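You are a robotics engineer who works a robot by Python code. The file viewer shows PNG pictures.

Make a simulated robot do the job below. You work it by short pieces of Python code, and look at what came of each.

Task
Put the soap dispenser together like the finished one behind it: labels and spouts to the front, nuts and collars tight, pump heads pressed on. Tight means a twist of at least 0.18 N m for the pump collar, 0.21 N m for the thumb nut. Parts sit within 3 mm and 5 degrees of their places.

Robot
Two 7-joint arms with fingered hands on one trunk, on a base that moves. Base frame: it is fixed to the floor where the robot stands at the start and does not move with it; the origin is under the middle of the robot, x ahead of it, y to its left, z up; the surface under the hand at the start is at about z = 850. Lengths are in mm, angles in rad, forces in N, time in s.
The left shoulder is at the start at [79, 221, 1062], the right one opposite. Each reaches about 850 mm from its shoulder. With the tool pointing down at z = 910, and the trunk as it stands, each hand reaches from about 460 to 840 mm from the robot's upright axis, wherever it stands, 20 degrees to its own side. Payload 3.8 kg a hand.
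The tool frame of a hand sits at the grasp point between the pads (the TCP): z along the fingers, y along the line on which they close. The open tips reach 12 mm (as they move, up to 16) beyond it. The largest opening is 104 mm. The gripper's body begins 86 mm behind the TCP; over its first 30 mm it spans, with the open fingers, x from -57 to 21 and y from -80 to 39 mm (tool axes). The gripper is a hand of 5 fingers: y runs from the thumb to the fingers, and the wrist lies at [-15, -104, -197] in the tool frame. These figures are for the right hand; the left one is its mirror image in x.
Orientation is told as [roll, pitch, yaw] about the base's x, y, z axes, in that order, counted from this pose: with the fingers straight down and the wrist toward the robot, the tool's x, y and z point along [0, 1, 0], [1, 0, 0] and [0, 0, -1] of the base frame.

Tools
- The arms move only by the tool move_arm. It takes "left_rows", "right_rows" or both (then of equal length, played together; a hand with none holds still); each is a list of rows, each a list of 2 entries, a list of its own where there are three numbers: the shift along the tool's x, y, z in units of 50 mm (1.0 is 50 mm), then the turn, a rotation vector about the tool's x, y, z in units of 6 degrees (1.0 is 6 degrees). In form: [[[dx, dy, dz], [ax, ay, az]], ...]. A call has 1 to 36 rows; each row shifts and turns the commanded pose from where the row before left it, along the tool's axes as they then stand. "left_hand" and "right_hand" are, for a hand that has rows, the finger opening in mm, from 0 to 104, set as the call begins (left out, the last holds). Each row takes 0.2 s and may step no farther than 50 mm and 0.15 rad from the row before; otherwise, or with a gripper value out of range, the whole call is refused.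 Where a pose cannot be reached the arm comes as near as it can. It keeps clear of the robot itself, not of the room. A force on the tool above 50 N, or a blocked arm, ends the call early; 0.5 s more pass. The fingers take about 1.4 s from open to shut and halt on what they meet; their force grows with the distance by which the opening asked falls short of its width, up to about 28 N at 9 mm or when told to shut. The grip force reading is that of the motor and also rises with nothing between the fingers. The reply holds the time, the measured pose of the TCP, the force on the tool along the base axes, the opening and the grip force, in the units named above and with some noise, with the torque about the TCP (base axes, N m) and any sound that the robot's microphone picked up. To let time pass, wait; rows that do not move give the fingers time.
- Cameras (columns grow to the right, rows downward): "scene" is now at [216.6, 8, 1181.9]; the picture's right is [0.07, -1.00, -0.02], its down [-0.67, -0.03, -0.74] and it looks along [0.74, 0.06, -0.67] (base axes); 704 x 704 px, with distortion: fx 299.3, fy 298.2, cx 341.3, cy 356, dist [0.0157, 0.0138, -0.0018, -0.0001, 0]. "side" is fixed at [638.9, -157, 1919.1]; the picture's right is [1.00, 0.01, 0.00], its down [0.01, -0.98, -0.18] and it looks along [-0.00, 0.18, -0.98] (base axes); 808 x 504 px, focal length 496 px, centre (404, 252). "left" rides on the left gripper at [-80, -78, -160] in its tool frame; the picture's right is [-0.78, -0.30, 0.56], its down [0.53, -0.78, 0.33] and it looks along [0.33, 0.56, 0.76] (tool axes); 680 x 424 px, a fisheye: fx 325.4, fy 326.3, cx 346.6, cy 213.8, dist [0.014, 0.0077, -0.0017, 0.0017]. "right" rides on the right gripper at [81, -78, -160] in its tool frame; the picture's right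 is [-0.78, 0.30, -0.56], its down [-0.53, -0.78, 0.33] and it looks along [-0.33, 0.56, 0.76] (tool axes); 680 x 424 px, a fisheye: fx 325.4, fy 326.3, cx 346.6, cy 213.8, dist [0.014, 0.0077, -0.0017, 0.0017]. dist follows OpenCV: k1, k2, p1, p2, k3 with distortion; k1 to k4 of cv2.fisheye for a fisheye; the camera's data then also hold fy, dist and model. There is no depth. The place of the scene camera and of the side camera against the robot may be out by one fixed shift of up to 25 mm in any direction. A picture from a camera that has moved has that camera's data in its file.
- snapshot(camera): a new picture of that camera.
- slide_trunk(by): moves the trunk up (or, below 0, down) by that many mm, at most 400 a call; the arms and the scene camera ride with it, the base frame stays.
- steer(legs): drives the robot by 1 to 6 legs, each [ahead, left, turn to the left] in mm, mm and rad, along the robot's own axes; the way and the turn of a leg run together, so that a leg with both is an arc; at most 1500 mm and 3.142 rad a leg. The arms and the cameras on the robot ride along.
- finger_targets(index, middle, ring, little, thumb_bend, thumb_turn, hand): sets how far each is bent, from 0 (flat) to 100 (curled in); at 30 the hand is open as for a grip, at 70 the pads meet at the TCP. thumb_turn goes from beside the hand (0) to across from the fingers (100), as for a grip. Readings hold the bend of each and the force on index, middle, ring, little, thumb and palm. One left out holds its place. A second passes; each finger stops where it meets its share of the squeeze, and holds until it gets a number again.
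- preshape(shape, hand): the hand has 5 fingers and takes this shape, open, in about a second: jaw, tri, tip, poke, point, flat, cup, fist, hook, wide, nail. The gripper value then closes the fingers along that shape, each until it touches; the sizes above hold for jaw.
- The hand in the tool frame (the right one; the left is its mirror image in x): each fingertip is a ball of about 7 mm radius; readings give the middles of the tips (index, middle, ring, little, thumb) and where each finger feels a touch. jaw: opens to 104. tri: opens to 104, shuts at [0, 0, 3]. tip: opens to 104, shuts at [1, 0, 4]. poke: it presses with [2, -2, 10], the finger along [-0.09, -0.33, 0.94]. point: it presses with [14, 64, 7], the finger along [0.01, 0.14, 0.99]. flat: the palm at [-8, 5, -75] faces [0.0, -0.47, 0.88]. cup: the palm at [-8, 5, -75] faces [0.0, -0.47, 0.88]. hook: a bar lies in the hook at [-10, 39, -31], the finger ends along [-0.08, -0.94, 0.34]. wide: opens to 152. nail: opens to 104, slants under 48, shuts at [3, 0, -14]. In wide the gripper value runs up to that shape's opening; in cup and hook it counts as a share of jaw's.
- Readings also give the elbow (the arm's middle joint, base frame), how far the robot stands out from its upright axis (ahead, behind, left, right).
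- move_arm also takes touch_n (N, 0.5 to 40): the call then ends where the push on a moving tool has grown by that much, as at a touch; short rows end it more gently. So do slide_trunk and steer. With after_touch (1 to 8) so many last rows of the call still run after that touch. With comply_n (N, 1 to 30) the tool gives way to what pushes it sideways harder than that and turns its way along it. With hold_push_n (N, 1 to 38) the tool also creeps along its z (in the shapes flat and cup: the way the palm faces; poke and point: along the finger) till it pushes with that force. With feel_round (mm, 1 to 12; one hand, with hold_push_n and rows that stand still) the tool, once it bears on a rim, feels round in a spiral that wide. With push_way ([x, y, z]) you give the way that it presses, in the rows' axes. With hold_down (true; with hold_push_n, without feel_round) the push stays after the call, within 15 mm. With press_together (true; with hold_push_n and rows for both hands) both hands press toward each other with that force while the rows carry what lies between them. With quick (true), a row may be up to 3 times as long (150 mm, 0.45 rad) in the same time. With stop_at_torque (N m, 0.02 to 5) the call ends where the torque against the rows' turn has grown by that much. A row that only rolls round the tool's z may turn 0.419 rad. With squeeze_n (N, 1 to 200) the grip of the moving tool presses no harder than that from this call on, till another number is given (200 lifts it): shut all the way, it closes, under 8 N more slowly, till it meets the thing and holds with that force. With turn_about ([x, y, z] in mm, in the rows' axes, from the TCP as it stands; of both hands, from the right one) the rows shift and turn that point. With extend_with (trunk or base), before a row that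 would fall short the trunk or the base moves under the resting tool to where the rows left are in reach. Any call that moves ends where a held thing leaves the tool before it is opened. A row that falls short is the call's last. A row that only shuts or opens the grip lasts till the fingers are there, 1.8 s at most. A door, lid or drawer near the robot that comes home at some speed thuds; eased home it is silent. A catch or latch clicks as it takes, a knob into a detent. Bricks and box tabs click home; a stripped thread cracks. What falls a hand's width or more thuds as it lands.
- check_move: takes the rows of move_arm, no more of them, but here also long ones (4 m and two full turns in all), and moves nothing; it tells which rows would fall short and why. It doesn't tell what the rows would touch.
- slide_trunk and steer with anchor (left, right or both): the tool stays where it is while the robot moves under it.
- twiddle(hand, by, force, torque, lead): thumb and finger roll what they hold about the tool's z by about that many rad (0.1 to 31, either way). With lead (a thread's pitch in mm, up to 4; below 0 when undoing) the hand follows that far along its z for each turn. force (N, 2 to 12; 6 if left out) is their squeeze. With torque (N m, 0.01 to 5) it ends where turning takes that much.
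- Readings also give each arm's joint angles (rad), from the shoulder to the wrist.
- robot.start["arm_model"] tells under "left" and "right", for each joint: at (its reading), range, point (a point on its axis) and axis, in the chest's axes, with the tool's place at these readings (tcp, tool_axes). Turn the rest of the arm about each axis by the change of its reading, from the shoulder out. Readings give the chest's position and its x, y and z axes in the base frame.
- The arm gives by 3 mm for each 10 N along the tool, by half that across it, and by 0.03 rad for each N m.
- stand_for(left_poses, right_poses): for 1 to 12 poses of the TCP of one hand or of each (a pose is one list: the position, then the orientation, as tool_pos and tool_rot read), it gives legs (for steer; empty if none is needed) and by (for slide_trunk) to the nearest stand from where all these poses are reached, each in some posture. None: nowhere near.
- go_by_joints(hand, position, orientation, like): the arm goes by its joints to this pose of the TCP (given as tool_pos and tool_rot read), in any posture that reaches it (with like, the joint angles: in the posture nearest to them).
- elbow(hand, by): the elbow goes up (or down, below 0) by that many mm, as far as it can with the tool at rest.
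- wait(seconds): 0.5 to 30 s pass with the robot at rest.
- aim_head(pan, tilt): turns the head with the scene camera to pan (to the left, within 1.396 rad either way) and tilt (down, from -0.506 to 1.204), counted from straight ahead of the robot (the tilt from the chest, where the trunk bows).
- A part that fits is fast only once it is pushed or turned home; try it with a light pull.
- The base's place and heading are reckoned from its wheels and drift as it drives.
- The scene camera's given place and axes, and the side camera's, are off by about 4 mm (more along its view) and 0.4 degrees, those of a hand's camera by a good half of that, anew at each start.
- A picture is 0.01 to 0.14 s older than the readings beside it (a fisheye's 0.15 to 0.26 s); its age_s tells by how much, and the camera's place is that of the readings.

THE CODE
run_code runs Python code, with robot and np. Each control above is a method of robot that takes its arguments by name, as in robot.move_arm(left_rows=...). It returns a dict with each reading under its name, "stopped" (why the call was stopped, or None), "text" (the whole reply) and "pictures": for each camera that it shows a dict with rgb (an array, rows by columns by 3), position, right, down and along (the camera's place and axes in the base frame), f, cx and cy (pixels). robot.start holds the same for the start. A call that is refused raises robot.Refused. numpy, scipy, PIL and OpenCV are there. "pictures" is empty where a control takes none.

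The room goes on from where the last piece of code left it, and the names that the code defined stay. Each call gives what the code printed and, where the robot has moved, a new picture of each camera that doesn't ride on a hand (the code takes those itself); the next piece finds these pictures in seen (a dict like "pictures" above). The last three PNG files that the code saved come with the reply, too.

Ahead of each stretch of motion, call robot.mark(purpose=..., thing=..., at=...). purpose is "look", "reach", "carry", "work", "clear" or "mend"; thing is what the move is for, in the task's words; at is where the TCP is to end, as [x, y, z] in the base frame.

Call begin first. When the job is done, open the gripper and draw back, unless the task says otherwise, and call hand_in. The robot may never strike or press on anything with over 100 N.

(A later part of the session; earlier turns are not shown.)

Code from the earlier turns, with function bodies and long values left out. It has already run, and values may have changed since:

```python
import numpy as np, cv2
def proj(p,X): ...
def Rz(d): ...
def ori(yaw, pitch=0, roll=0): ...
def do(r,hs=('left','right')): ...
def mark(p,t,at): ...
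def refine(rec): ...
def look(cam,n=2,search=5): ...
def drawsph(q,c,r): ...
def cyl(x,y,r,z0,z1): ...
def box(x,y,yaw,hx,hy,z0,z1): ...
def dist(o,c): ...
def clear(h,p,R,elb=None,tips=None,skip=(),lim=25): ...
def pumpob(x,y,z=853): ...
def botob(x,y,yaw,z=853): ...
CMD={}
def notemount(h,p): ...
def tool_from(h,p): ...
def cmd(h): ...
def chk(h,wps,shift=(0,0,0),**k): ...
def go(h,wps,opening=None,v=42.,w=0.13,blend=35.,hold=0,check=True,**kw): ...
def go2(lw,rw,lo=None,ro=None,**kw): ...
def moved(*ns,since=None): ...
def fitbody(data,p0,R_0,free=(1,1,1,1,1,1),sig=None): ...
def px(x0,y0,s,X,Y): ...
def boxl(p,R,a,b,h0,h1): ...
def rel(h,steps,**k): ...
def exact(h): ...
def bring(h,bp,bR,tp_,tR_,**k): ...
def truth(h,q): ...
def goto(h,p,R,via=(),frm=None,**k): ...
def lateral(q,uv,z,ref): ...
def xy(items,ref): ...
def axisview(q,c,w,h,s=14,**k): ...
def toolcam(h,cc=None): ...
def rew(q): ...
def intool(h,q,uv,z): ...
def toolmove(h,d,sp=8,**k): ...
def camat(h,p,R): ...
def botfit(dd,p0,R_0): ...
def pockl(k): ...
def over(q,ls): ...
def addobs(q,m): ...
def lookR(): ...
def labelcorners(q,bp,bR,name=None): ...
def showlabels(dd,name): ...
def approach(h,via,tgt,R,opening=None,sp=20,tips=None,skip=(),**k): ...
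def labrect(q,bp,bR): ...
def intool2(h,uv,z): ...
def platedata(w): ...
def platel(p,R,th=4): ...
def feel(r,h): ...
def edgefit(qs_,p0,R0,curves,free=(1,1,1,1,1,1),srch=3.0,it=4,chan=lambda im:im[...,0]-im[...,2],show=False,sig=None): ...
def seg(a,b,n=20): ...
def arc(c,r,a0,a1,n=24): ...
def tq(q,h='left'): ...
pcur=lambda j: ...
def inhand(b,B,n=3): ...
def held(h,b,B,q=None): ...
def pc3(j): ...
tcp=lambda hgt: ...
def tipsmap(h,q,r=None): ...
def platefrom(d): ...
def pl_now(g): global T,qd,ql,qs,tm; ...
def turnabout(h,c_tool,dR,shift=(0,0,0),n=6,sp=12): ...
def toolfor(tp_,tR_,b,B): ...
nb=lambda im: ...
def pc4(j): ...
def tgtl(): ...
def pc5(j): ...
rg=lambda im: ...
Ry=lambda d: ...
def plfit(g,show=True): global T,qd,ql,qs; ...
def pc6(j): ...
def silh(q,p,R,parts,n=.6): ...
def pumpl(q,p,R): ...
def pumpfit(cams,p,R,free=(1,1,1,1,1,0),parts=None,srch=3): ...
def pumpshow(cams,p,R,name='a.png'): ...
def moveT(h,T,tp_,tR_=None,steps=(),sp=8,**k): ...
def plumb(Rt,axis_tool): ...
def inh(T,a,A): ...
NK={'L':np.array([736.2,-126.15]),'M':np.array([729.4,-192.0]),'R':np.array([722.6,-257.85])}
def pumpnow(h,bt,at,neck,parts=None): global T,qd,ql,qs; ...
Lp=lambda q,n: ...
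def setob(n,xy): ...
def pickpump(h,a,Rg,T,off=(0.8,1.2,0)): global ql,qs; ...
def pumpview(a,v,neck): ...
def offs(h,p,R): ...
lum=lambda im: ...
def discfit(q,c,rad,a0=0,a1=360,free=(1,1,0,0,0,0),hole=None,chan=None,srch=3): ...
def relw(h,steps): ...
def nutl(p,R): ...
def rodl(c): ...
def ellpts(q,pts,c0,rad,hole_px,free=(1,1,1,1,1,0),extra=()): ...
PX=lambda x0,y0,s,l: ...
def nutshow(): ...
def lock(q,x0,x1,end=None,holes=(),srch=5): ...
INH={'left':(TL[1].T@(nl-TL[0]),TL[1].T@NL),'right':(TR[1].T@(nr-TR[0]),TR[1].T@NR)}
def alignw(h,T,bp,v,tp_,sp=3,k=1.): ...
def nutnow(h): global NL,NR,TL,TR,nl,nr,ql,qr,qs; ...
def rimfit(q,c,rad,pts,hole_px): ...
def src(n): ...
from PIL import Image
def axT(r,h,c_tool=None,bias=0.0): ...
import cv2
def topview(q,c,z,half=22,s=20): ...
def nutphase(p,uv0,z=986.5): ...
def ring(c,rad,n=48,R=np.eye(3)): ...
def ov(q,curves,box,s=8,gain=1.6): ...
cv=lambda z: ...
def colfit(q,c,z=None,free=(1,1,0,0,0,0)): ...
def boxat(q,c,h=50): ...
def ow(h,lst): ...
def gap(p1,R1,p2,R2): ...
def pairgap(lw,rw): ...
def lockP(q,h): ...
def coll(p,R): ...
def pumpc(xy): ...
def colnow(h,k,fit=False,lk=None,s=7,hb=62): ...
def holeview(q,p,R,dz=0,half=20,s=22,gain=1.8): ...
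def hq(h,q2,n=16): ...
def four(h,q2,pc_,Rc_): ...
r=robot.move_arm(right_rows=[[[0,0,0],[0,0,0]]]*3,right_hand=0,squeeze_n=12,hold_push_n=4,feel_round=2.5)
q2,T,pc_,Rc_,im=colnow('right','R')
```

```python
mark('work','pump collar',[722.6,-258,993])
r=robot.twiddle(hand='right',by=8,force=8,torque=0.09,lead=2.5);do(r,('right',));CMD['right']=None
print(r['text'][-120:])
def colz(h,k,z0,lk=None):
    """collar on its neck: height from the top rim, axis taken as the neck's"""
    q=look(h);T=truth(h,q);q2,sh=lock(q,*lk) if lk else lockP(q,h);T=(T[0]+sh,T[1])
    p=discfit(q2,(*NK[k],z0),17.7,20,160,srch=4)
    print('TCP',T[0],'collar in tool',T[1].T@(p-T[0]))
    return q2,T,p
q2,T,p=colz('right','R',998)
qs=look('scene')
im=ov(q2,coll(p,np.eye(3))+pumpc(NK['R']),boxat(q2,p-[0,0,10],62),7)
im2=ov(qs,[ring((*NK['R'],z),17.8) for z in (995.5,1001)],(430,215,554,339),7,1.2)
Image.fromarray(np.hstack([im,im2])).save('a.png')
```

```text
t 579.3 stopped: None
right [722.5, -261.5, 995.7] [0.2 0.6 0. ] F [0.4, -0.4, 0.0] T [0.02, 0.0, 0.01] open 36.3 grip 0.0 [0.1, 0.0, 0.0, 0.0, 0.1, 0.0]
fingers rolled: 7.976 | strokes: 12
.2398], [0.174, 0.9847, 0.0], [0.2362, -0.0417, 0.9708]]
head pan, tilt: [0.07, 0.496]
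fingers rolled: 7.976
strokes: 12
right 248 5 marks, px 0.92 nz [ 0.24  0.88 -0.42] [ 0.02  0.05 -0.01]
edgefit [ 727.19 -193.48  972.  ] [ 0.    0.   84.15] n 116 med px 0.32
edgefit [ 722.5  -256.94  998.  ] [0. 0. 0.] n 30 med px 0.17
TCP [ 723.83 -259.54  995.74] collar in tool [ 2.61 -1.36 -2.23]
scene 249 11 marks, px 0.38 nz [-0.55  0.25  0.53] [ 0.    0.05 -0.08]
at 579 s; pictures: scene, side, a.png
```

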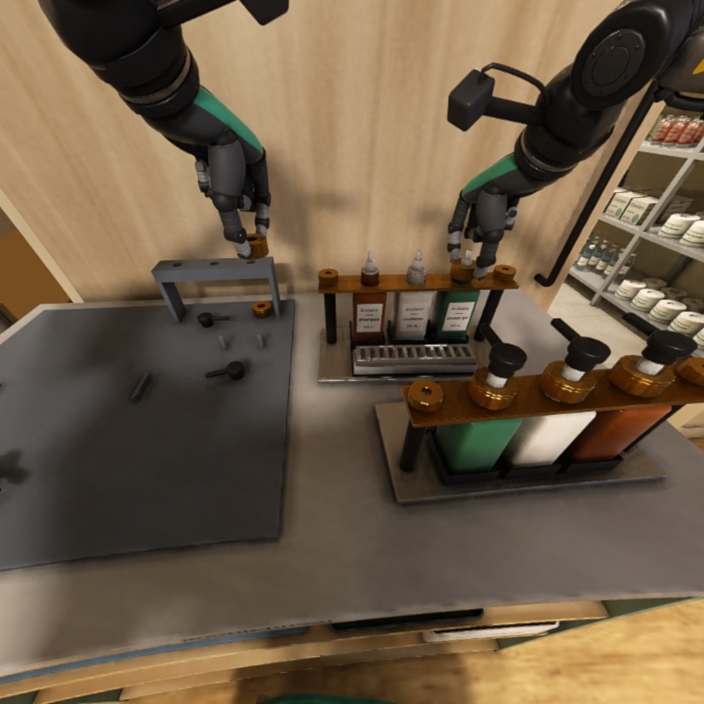

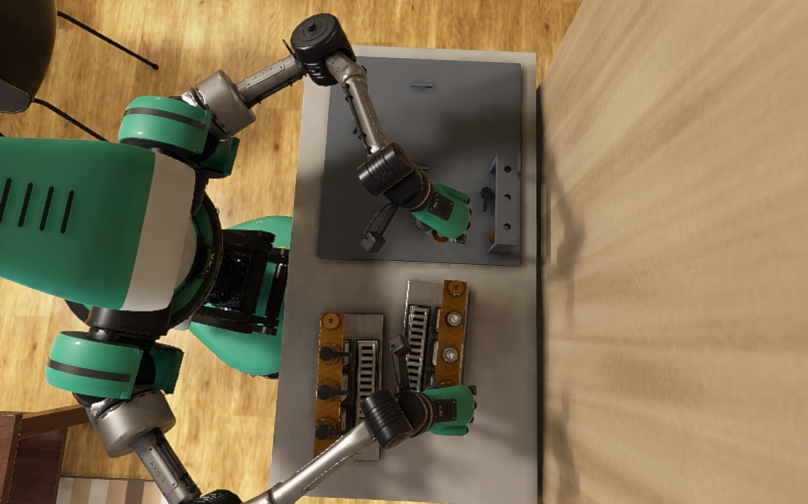

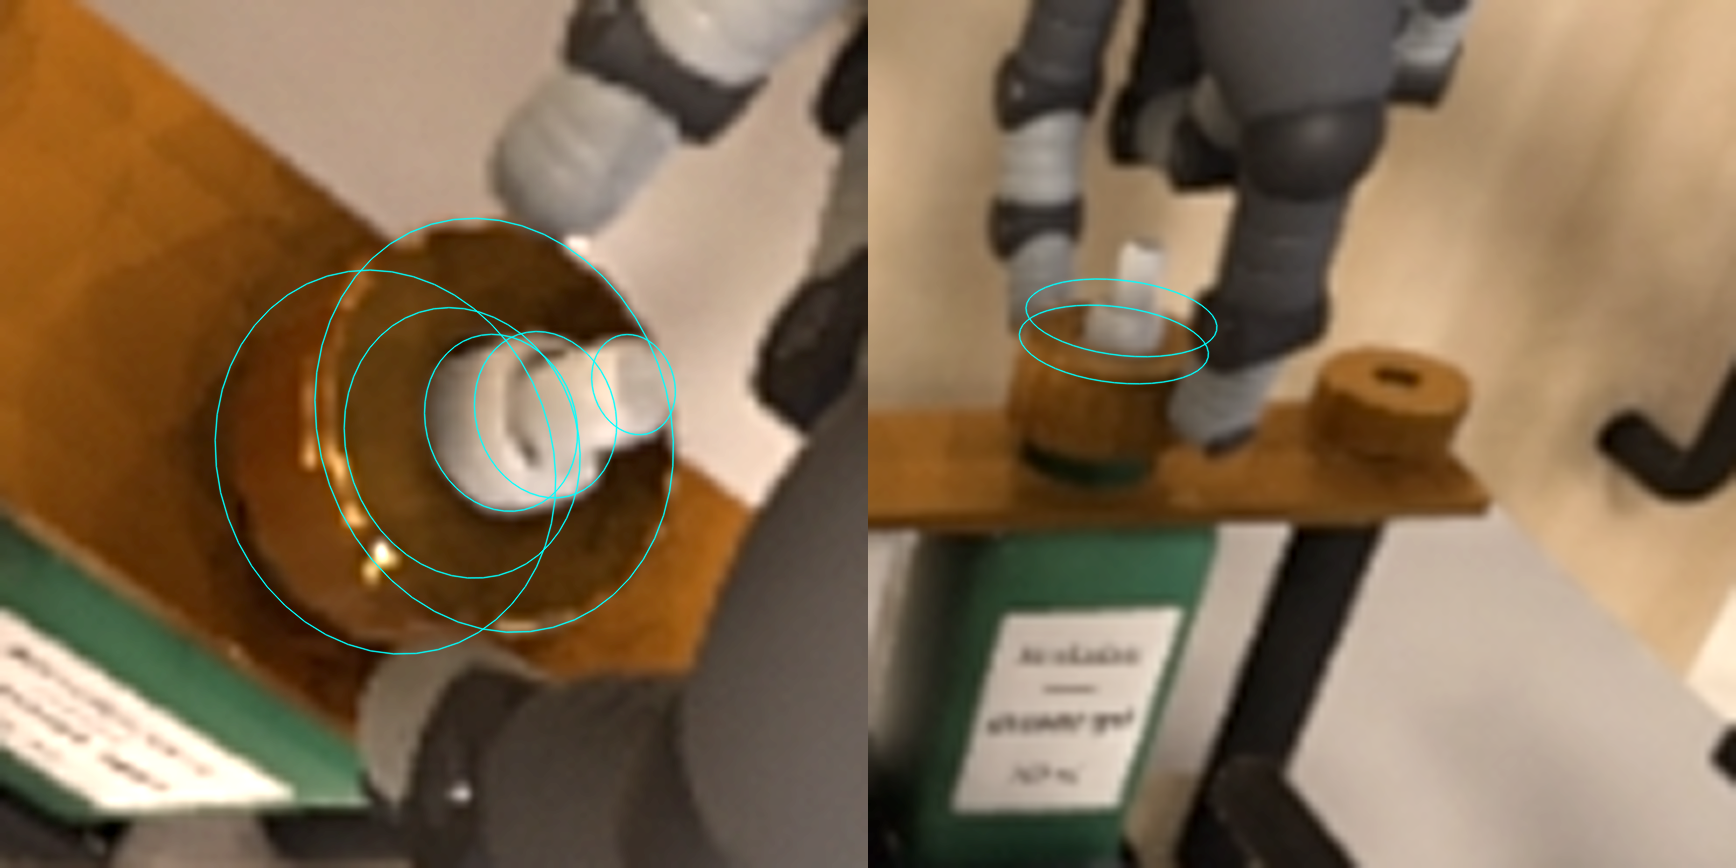

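```python
r=robot.twiddle(hand='right',by=6,force=8,torque=0.09,lead=2.5);do(r,('right',));CMD['right']=None
print(r['text'][-120:])
q2,T,p=colz('right','R',995.5);feel(r,'right')
qs=look('scene')
im=ov(q2,coll(p,np.eye(3))+pumpc(NK['R']),boxat(q2,p-[0,0,10],62),7)
im2=ov(qs,[ring((*NK['R'],z),17.8) for z in (995.5,)],(430,215,554,339),7,1.2)
Image.fromarray(np.hstack([im,im2])).save('a.png')
```

```text
t 600.2 stopped: None
right [722.0, -260.1, 993.2] [0.2 0.6 0. ] F [0.4, -0.5, 0.5] T [-0.02, 0.0, 0.01] open 36.1 grip 0.1 [0.0, 0.0, 0.0, 0.0, 0.0, 0.0]
fingers rolled: 5.986 | strokes: 9
.2398], [0.1741, 0.9847, 0.0], [0.2362, -0.0417, 0.9708]]
head pan, tilt: [0.07, 0.496]
fingers rolled: 5.986
strokes: 9
right 250 5 marks, px 0.82 nz [-0.07 -0.02 -0.06] [-0.01  0.04  0.  ]
edgefit [ 726.97 -193.32  972.  ] [ 0.    0.   84.15] n 116 med px 0.33
edgefit [ 722.09 -255.9   995.5 ] [0. 0. 0.] n 30 med px 0.21
TCP [ 723.7  -259.54  992.95] collar in tool [ 3.65 -1.65 -2.52]
[6.8, 25.7, 4.0] [-8.9, -2.4, -51.4] [-7.4, -24.8, 3.6] []
scene 251 11 marks, px 0.41 nz [-0.5  -0.35  0.18] [ 0.01  0.02 -0.02]
at 600 s; pictures: scene, side, a.png
```

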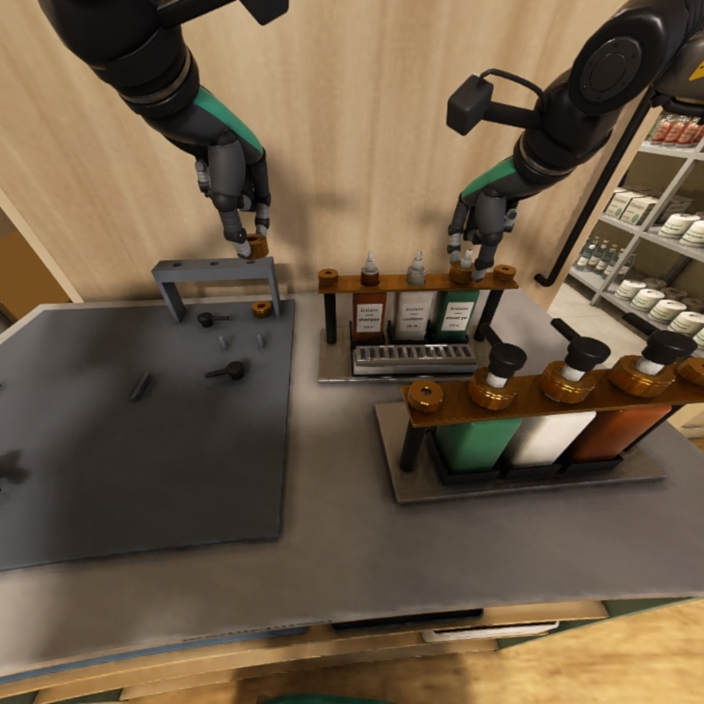

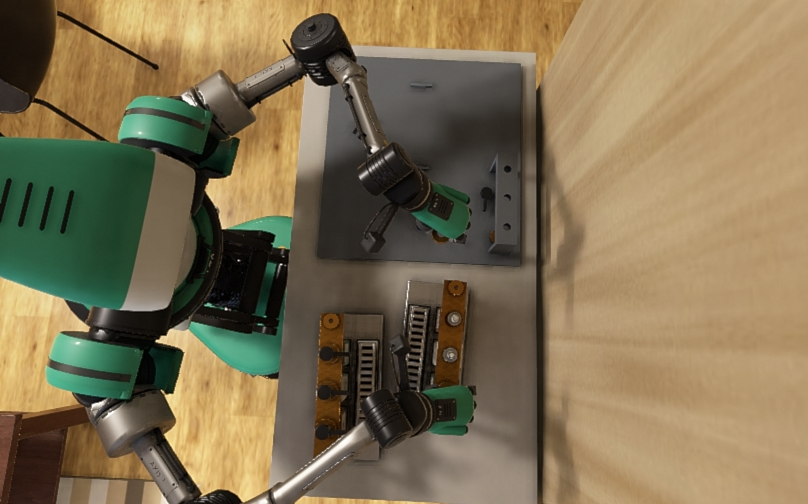

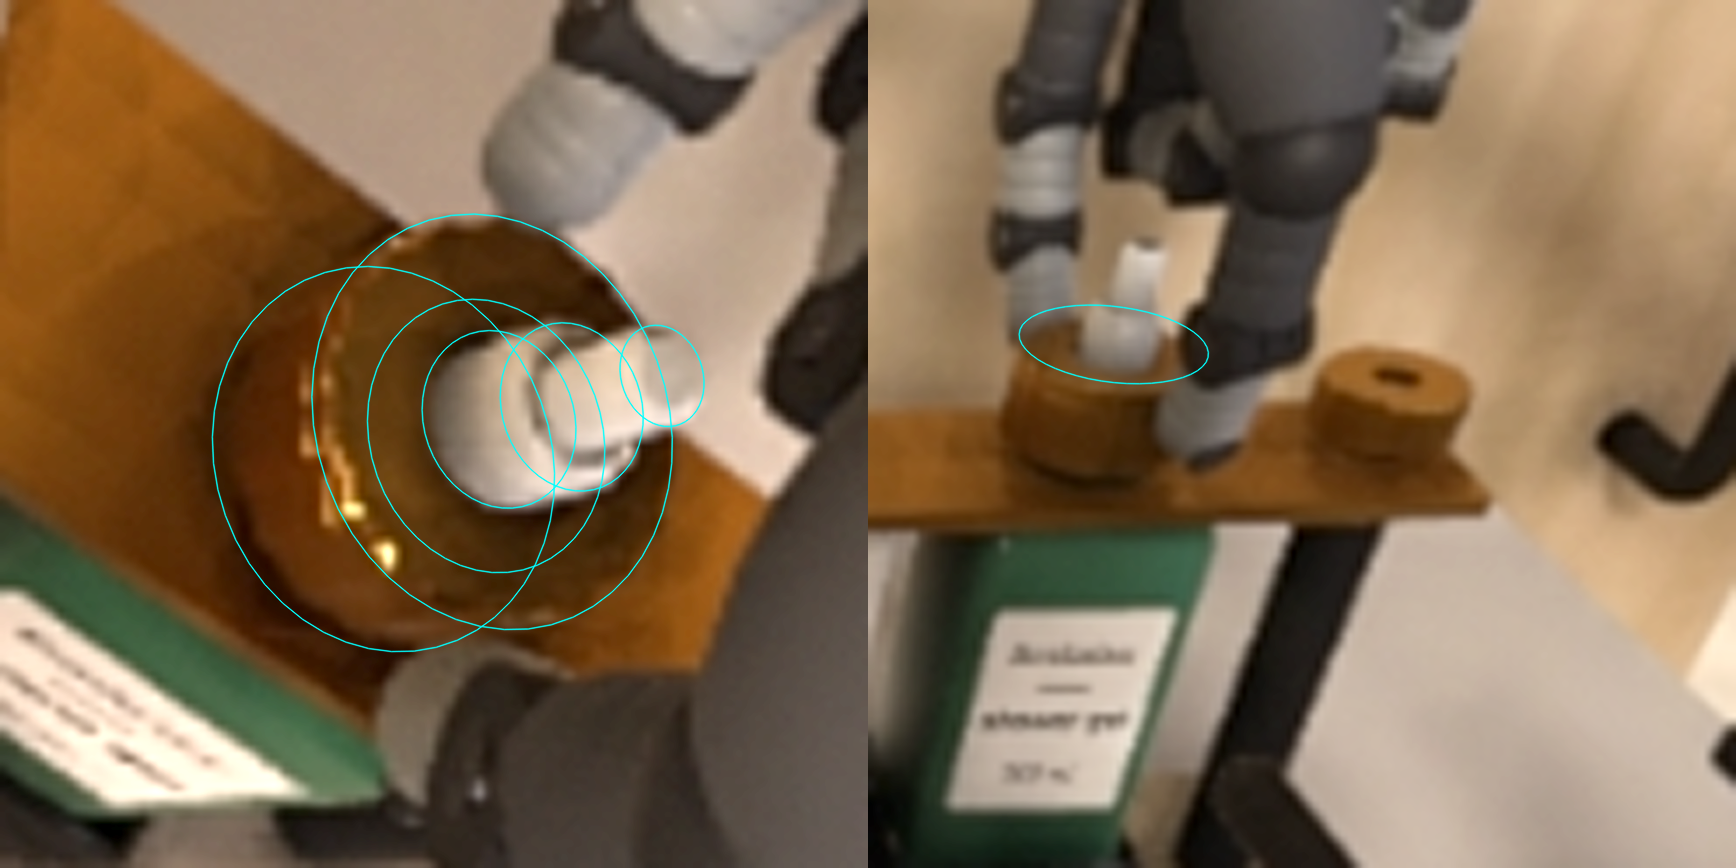

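```python
r=rel('right',[((-1.0,0.8,-0.8),0,2)],opening=0,squeeze_n=20,hold=3);feel(r,'right');t0=axT(r,'right');print('axis torque',t0)
rows=[[[0,0,0],[0,0,0.5]]]*14+[[[0,0,0],[0,0,0]]]*2
r=robot.move_arm(right_rows=rows,stop_at_torque=0.2-min(t0,0.05));do(r,('right',));feel(r,'right');CMD['right']=None
print('axis torque',axT(r,'right'),[l for l in r['text'].split('\n') if 'sound' in l or 'mean' in l])
qs=look('scene');qr=look('right')
Image.fromarray(np.hstack([ov(qr,[],(250,210,374,334),7),ov(qs,[],(410,245,534,369),7,1.2)])).save('a.png')
```

```text
t 601.9 stopped: None
right [721.0, -260.9, 992.9] [0.2 0.5 0. ] F [-0.8, -1.4, 0.9] T [-0.03, -0.04, -0.02] open 28.0 grip 20.2 [18.6, 0.0, 0.0, 0.0, 20.3, 0.0]
right joints allow a turn about the tool's z of: [1.92, -0.349]
exact [ 720.89 -261.23  992.43] [ 0.17  0.59 -0.01] elbow [349.9, -451.8, 1113.2]
[1.2, 22.4, 4.1] [-8.8, -2.8, -56.3] [-0.2, -20.0, 2.8] ['right_touch: [[1.0, 19.5, 4.1], -, -, -, [-0.7, -14.9, 2.7]]']
axis torque -0.019
t 604.9 stopped: stopped in row 9 (right hand): the torque grew by the amount asked; the commanded pose is now the measured one
right [720.0, -260.5, 992.2] [  0.2   0.5 -22.3] F [-1.7, -1.1, 0.8] T [0.01, -0.03, 0.26] open 27.6 grip 19.9 [19.7, 0.0, 0.1, 0.0, 21.0, 0.0]
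right joints allow a turn about the tool's z of: [1.571, -0.698] | stopped in row 9 (right hand): the torque grew by the amount asked; the commanded pose is now the measured one
[1.8, 22.9, 4.3] [-9.5, -2.1, -58.2] [-1.2, -19.7, 3.2] ['right_touch: [[2.0, 18.0, 3.4], -, -, -, [-0.2, -14.0, 2.5]]']
axis torque 0.262 []
scene 252 11 marks, px 0.42 nz [-0.39 -0.49 -0.02] [0.02 0.   0.01]
right 253 4 marks, px 0.67 nz [-0.15  0.45 -2.4 ] [0.01 0.03 0.11]
at 605 s; pictures: scene, side, a.png
```

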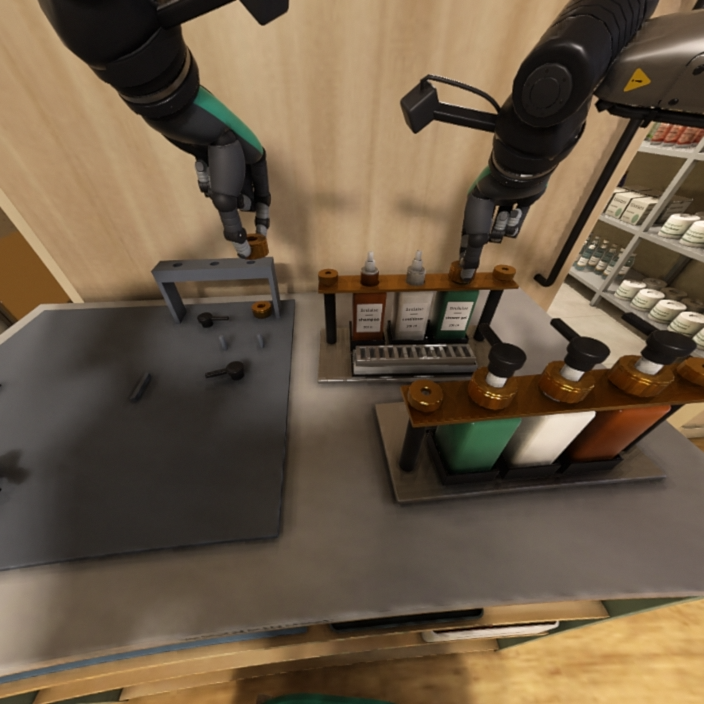

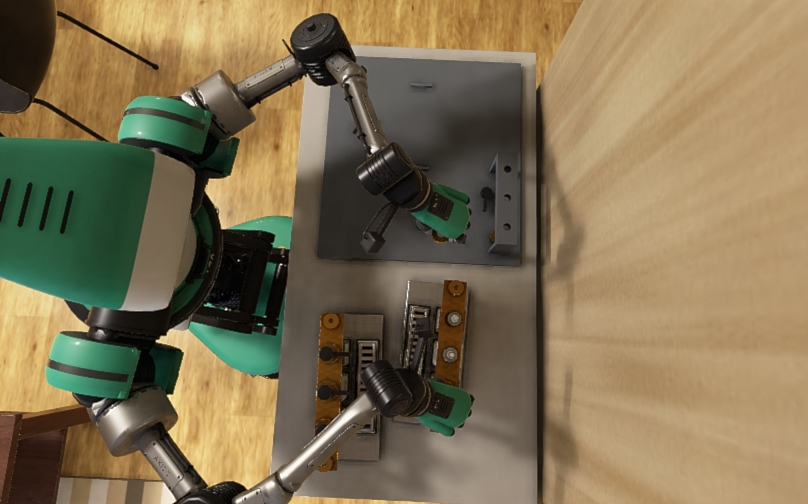

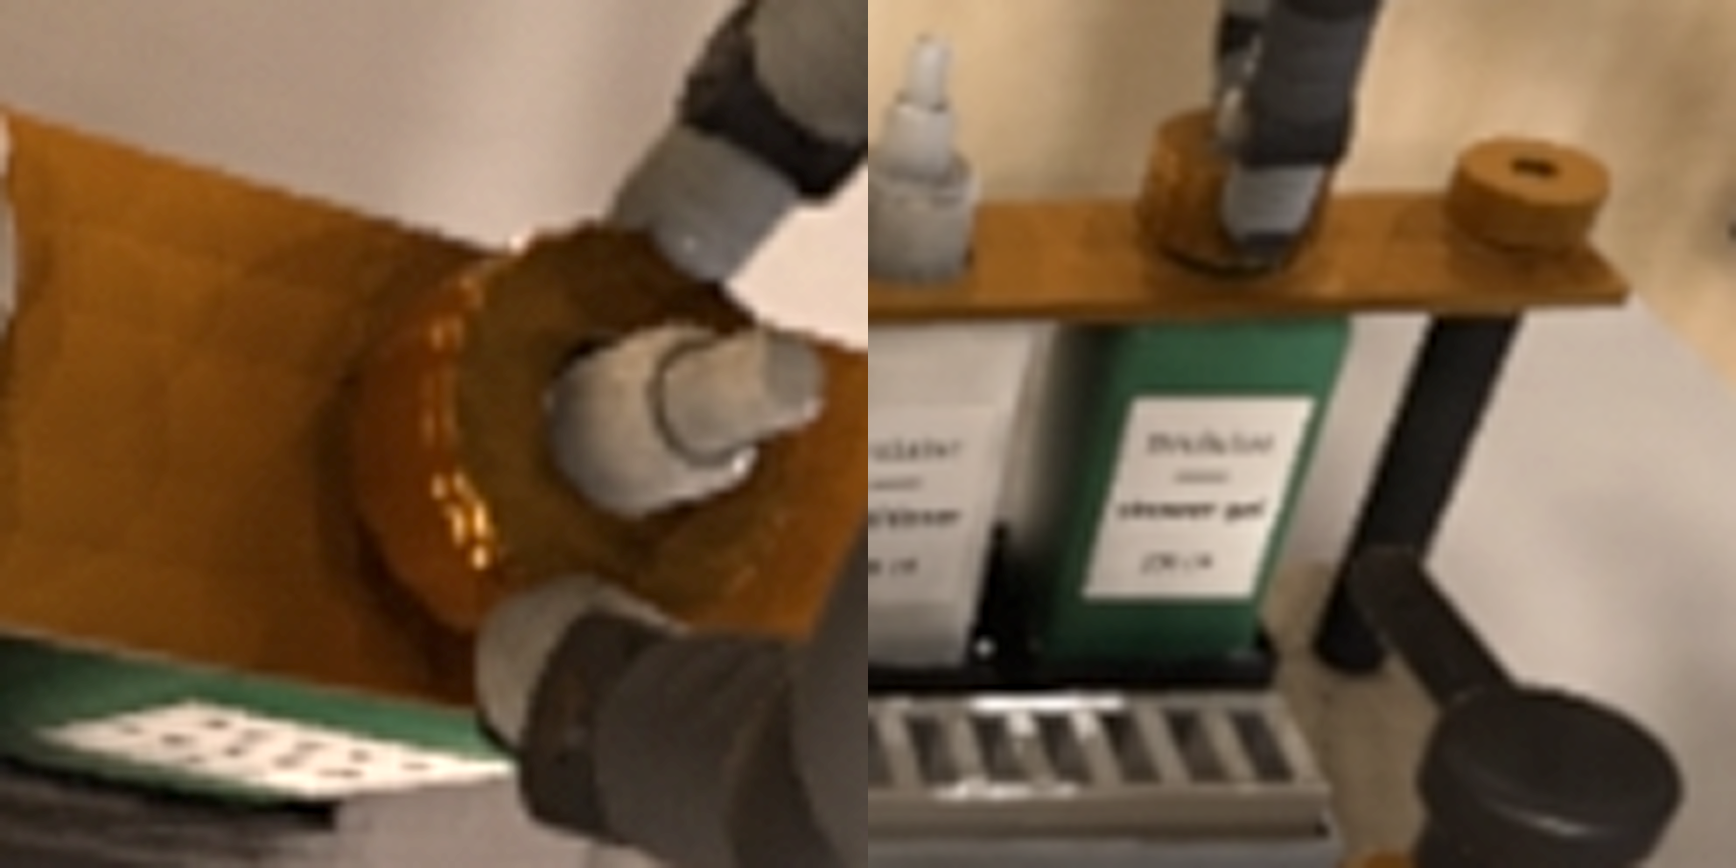

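```python
qr=look('right');qq=hq('right',qr,12)
def tv(q,c,z,hx,hy,s):
    X,Y=np.meshgrid(np.arange(-hy,hy,1/s),np.arange(-hx,hx,1/s))
    D=Rz(-5.85);P=np.array([c[0],c[1],z])+np.stack([-Y,-X,0*X],-1).reshape(-1,3)@D.T
    uv=proj(q,P).reshape(X.shape+(2,)).astype(np.float32)
    return cv2.remap(q['rgb'],uv[...,0],uv[...,1],cv2.INTER_CUBIC)
im=tv(qq,(695,-200),940,45,110,7);im=np.clip(255*(im/255.*1.4)**0.8,0,255).astype(np.uint8)
for y in range(0,im.shape[0],35): cv2.line(im,(0,y),(im.shape[1],y),(0,255,255),1)
Image.fromarray(np.vstack([im,cv2.resize(qq['rgb'],(im.shape[1],int(424*im.shape[1]/680)),interpolation=cv2.INTER_CUBIC)])).save('a.png')
```

```text
right 254 4 marks, px 0.67 nz [-0.18  0.38 -2.48] [0.01 0.03 0.11]
at 605 s; pictures: a.png
```

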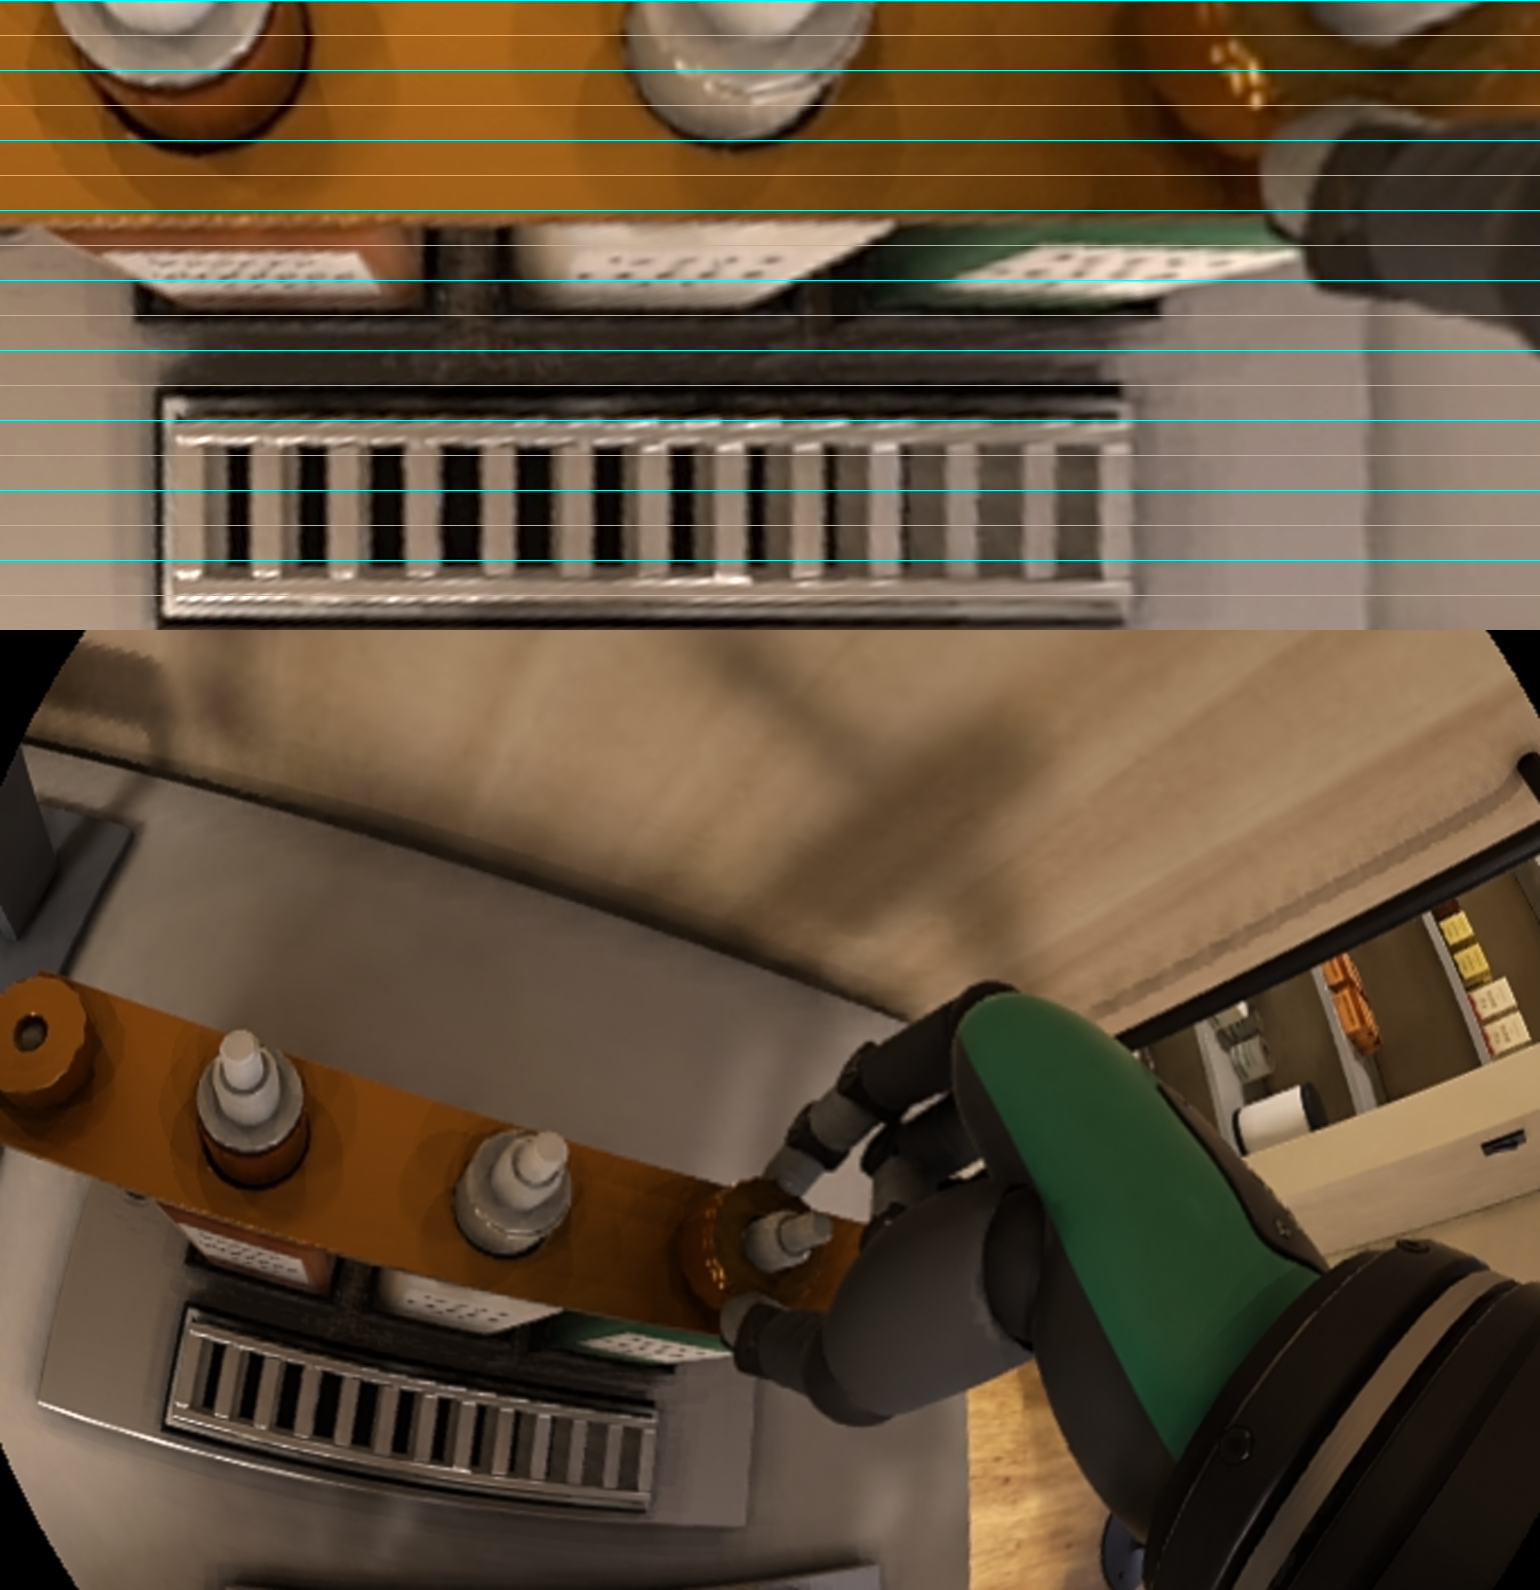

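```python
def infit(h,free=(1,1,0,1,1,0)):
    q=look(h);T=truth(h,q);q=hq(h,q,8)
    p,R=T[0]+T[1]@INH[h][0],T[1]@INH[h][1]
    def cv(j):
        d=R.T@(p-q['position']);az=np.degrees(np.arctan2(d[1],d[0]))-90
        return [arc((0,0,0),17.6,az+10,az+170,40),arc((0,0,0),7.6,az+190,az+350,20),arc((0,0,-17.5),17.6,az+205,az+335,24)]
    p2,R2=edgefit([q],p,R,cv,free=free,chan=rg,srch=3,it=5)
    print('in tool',T[1].T@(p2-T[0]),'tilt',np.degrees(R2[:2,2]))
    b=boxat(q,p,50)
    return T,p2,R2,np.hstack([ov(q,coll(p,R),b,8),ov(q,[ring(p2,17.8,R=R2),ring(p2,7.6,R=R2),ring(p2-17.5*R2[:,2],17.8,R=R2)],b,8)])
T,p2,R2,im=infit('left')
qs=look('scene')
im2=ov(qs,[ring(p2,17.8,R=R2),ring(p2-17.5*R2[:,2],17.8,R=R2)],(205,215,305,275),16,1.2)
Image.fromarray(np.vstack([im,im2])).save('a.png')
```

```text
left 255 6 marks, px 2.17 nz [-0.44  0.37  1.19] [ 0.02 -0.03  0.05]
edgefit [ 708.28   22.49 1051.56] [  1.44   0.08 -19.9 ] n 78 med px 0.19
in tool [ 2.82 -0.06 -1.27] tilt [-0.42 -1.38]
scene 256 11 marks, px 0.44 nz [ 0.52 -0.42 -0.28] [0.02 0.   0.03]
at 605 s; pictures: a.png
```

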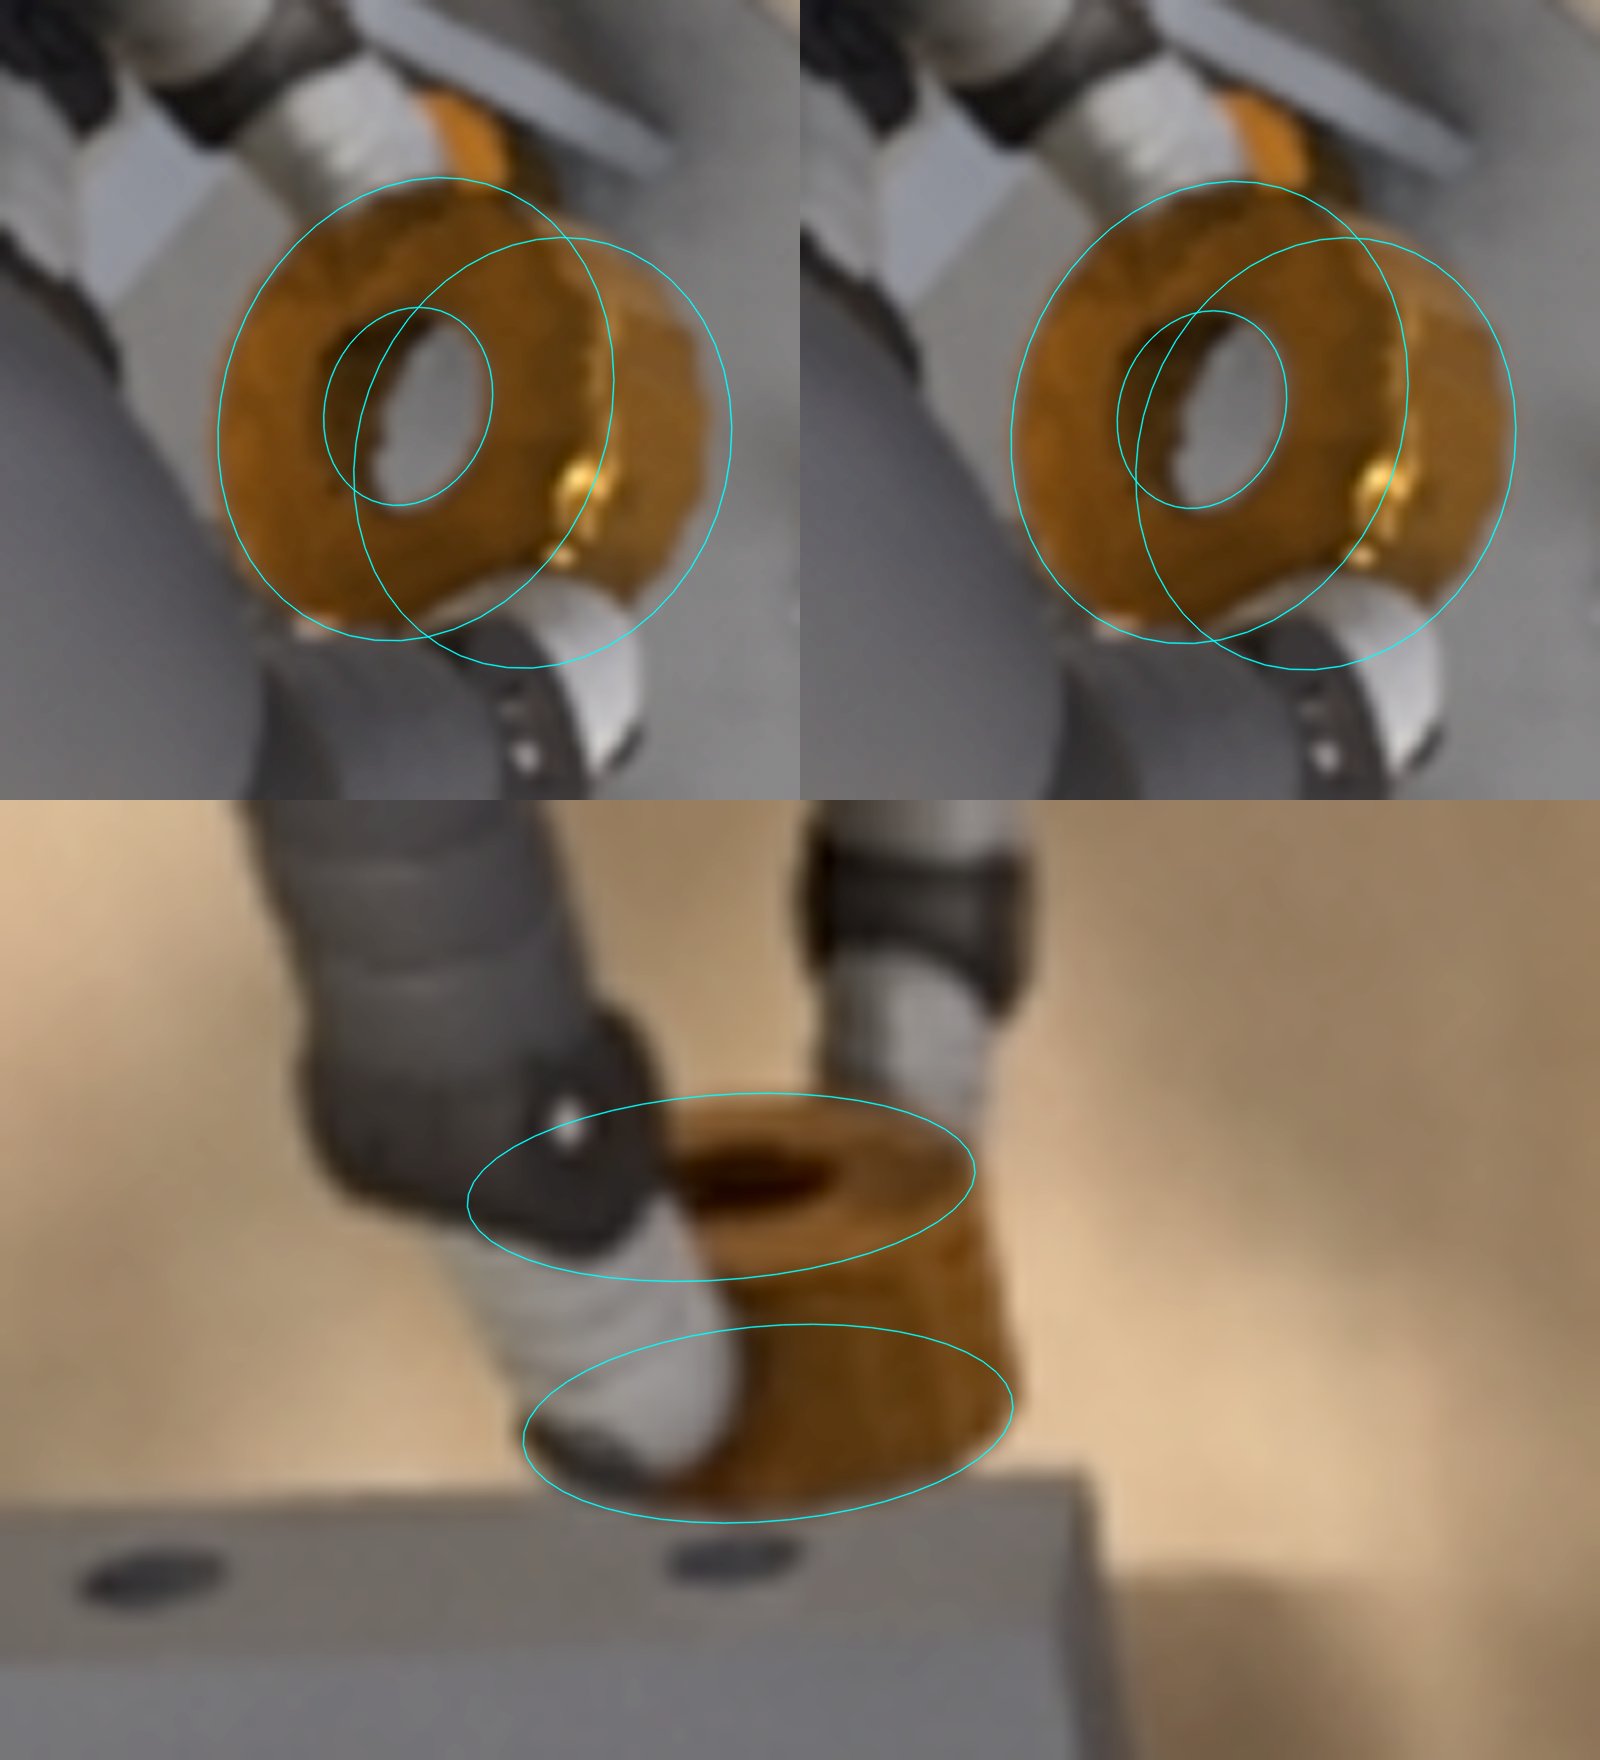

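```python
INH['left']=(np.array([2.6,-0.06,-1.27]),INH['left'][1])
CMD['right']=None
pr,Rr=exact('right');pl,Rl=exact('left')
RM=ori(-25);tM=np.r_[NK['M'],1046]-RM@INH['left'][0]+[-1.2,0,0]
mark('clear','pump collar',[700,-410,1050])
r=go('right',[(pr+[0,0,3],Rr,1.6),(pr+[-2,0,48],Rr,25)],opening=48)
rw=ow('right',[((700,-410,1052),ori(-20))])
lw=ow('left',[((722,-120,1056),RM),(tM,RM,20)])
print(chk('left',lw),chk('right',rw));g=pairgap(lw,rw);print(g)
if min(g)>15:
    mark('carry','pump collar',[*NK['M'],998])
    r=go2(lw,rw)
    q2,T,pc_,Rc_,im=colnow('left','M',lk=(-135,30,None,(-66.2,)))
    Image.fromarray(np.hstack([im,cv2.resize(q2['rgb'],(1392,868))])).save('a.png')
```

```text
t 607.3 stopped: None
right [719.2, -258.4, 1040.4] [  0.2   0.6 -22.7] F [-0.3, -0.4, -0.2] T [0.0, 0.0, 0.02] open 48.9 grip 0.0 [0.1, 0.0, 0.1, 0.0, 0.0, 0.1]
right joints allow a turn about the tool's z of: [1.396, -0.698]
exact [ 719.21 -258.14 1040.09] [  0.19   0.65 -22.71] elbow [369.9, -425.3, 1141.5]
every row is in reach |  every row is in reach | 
[84, 66, 50, 37, 32, 33, 33, 29, 27]
t 609.6 stopped: None
left [724.7, -194.8, 1045.8] [  0.1  -0.1 -25. ] F [-1.1, 0.0, -0.1] T [-0.01, 0.0, 0.03] open 28.2 grip 6.5 [6.5, 0.0, 0.0, 0.1, 6.5, 0.0]
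right [698.4, -411.6, 1051.7] [  0.1   0.3 -20.2] F [0.7, -0.3, -0.3] T [0.0, 0.01, -0.01] open 48.9 grip 0.1 [0.1, 0.0, 0.1, 0.0, 0.1, 0.0]
left joints allow a turn about the tool's z of: [1.222, -0.873] | right joints allow a turn about the tool's z of: [1.745, -0.349]
exact [ 725.19 -195.46 1044.9 ] [  0.09  -0.12 -24.98] elbow [520.7, 149.2, 1126.4]
exact [ 698.48 -411.82 1051.61] [  0.06   0.31 -20.18] elbow [305.9, -482.1, 1126.2]
left 257 5 marks, px 0.10 nz [ 0.02  0.47 -0.1 ] [ 0.02  0.02 -0.02]
edgefit [ 729.82 -191.31  972.  ] [ 0.    0.   84.15] n 77 med px 0.43
left TCP [ 725.14 -196.62 1043.88] collar top - neck [  -3.22   -2.24 1045.15] tilt [-0.17 -0.58]
at 610 s; pictures: scene, side
```

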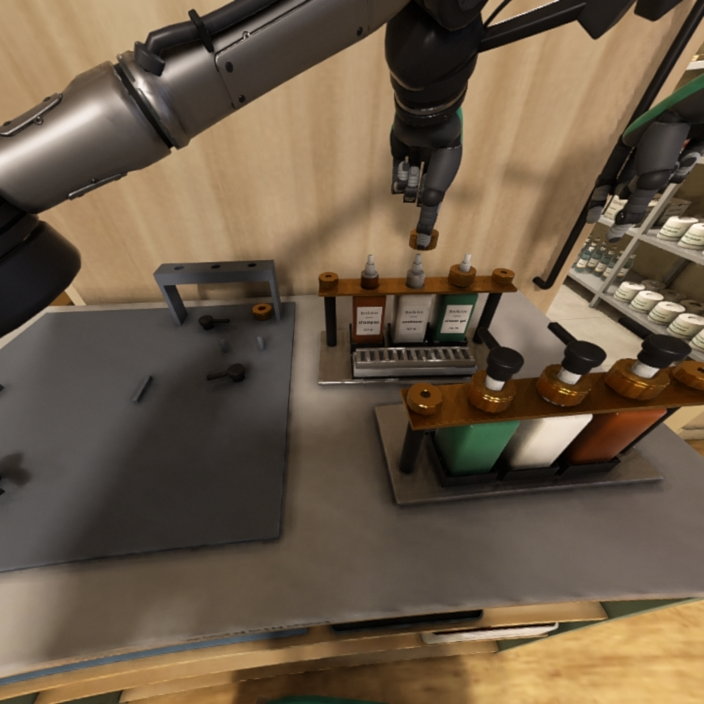

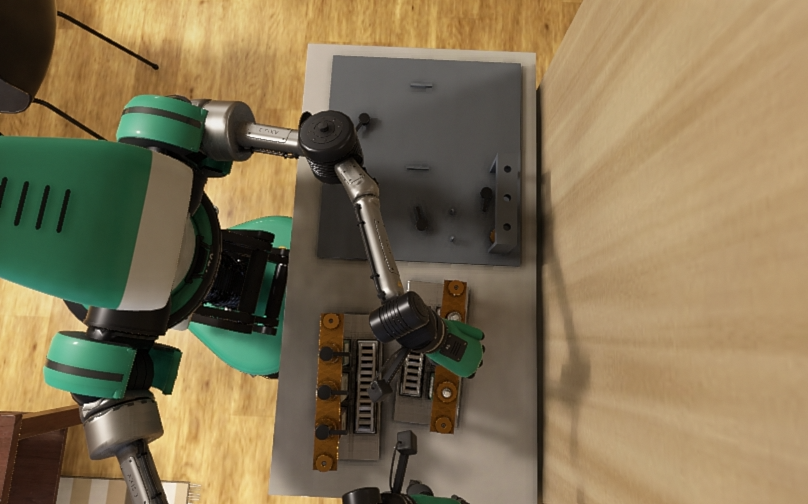

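```python
def lockN(q,h):
    """lock a picture to the plate's long edges and the right nut"""
    q2,sh=lock(q,-135,30,None,())
    return q2,sh
q2,T,pc_,Rc_,im=colnow('left','M',lk=(-135,30,None,(0.0,)))
qr=look('right');qr2,sh=lock(qr,-110,100,None,(0.0,66.2));print(sh)
imr=ov(qr2,coll(pc_,Rc_)+pumpc(NK['M'])+pumpc(NK['R']),boxat(qr2,np.r_[NK['M'],1010],62),7)
Image.fromarray(np.hstack([im,imr])).save('b.png')
Image.fromarray(np.vstack([q2['rgb'],qr['rgb']])).resize((1360,1696),Image.LANCZOS).save('h.png')
```

```text
left 258 6 marks, px 0.23 nz [ 0.16  0.43 -0.18] [ 0.03  0.05 -0.01]
edgefit [ 729.52 -192.91  972.  ] [ 0.    0.   84.15] n 99 med px 0.59
left TCP [ 725.48 -195.01 1043.75] collar top - neck [  -2.88   -0.63 1045.02] tilt [-0.13 -0.59]
right 259 3 marks, px 1.06 nz [1.75 0.67 0.45] [ 0.03 -0.09 -0.01]
edgefit [ 728.9  -192.84  972.  ] [ 0.    0.   84.15] n 83 med px 0.15
[ 0.4   0.54 -0.  ]
at 610 s; pictures: b.png, h.png
```

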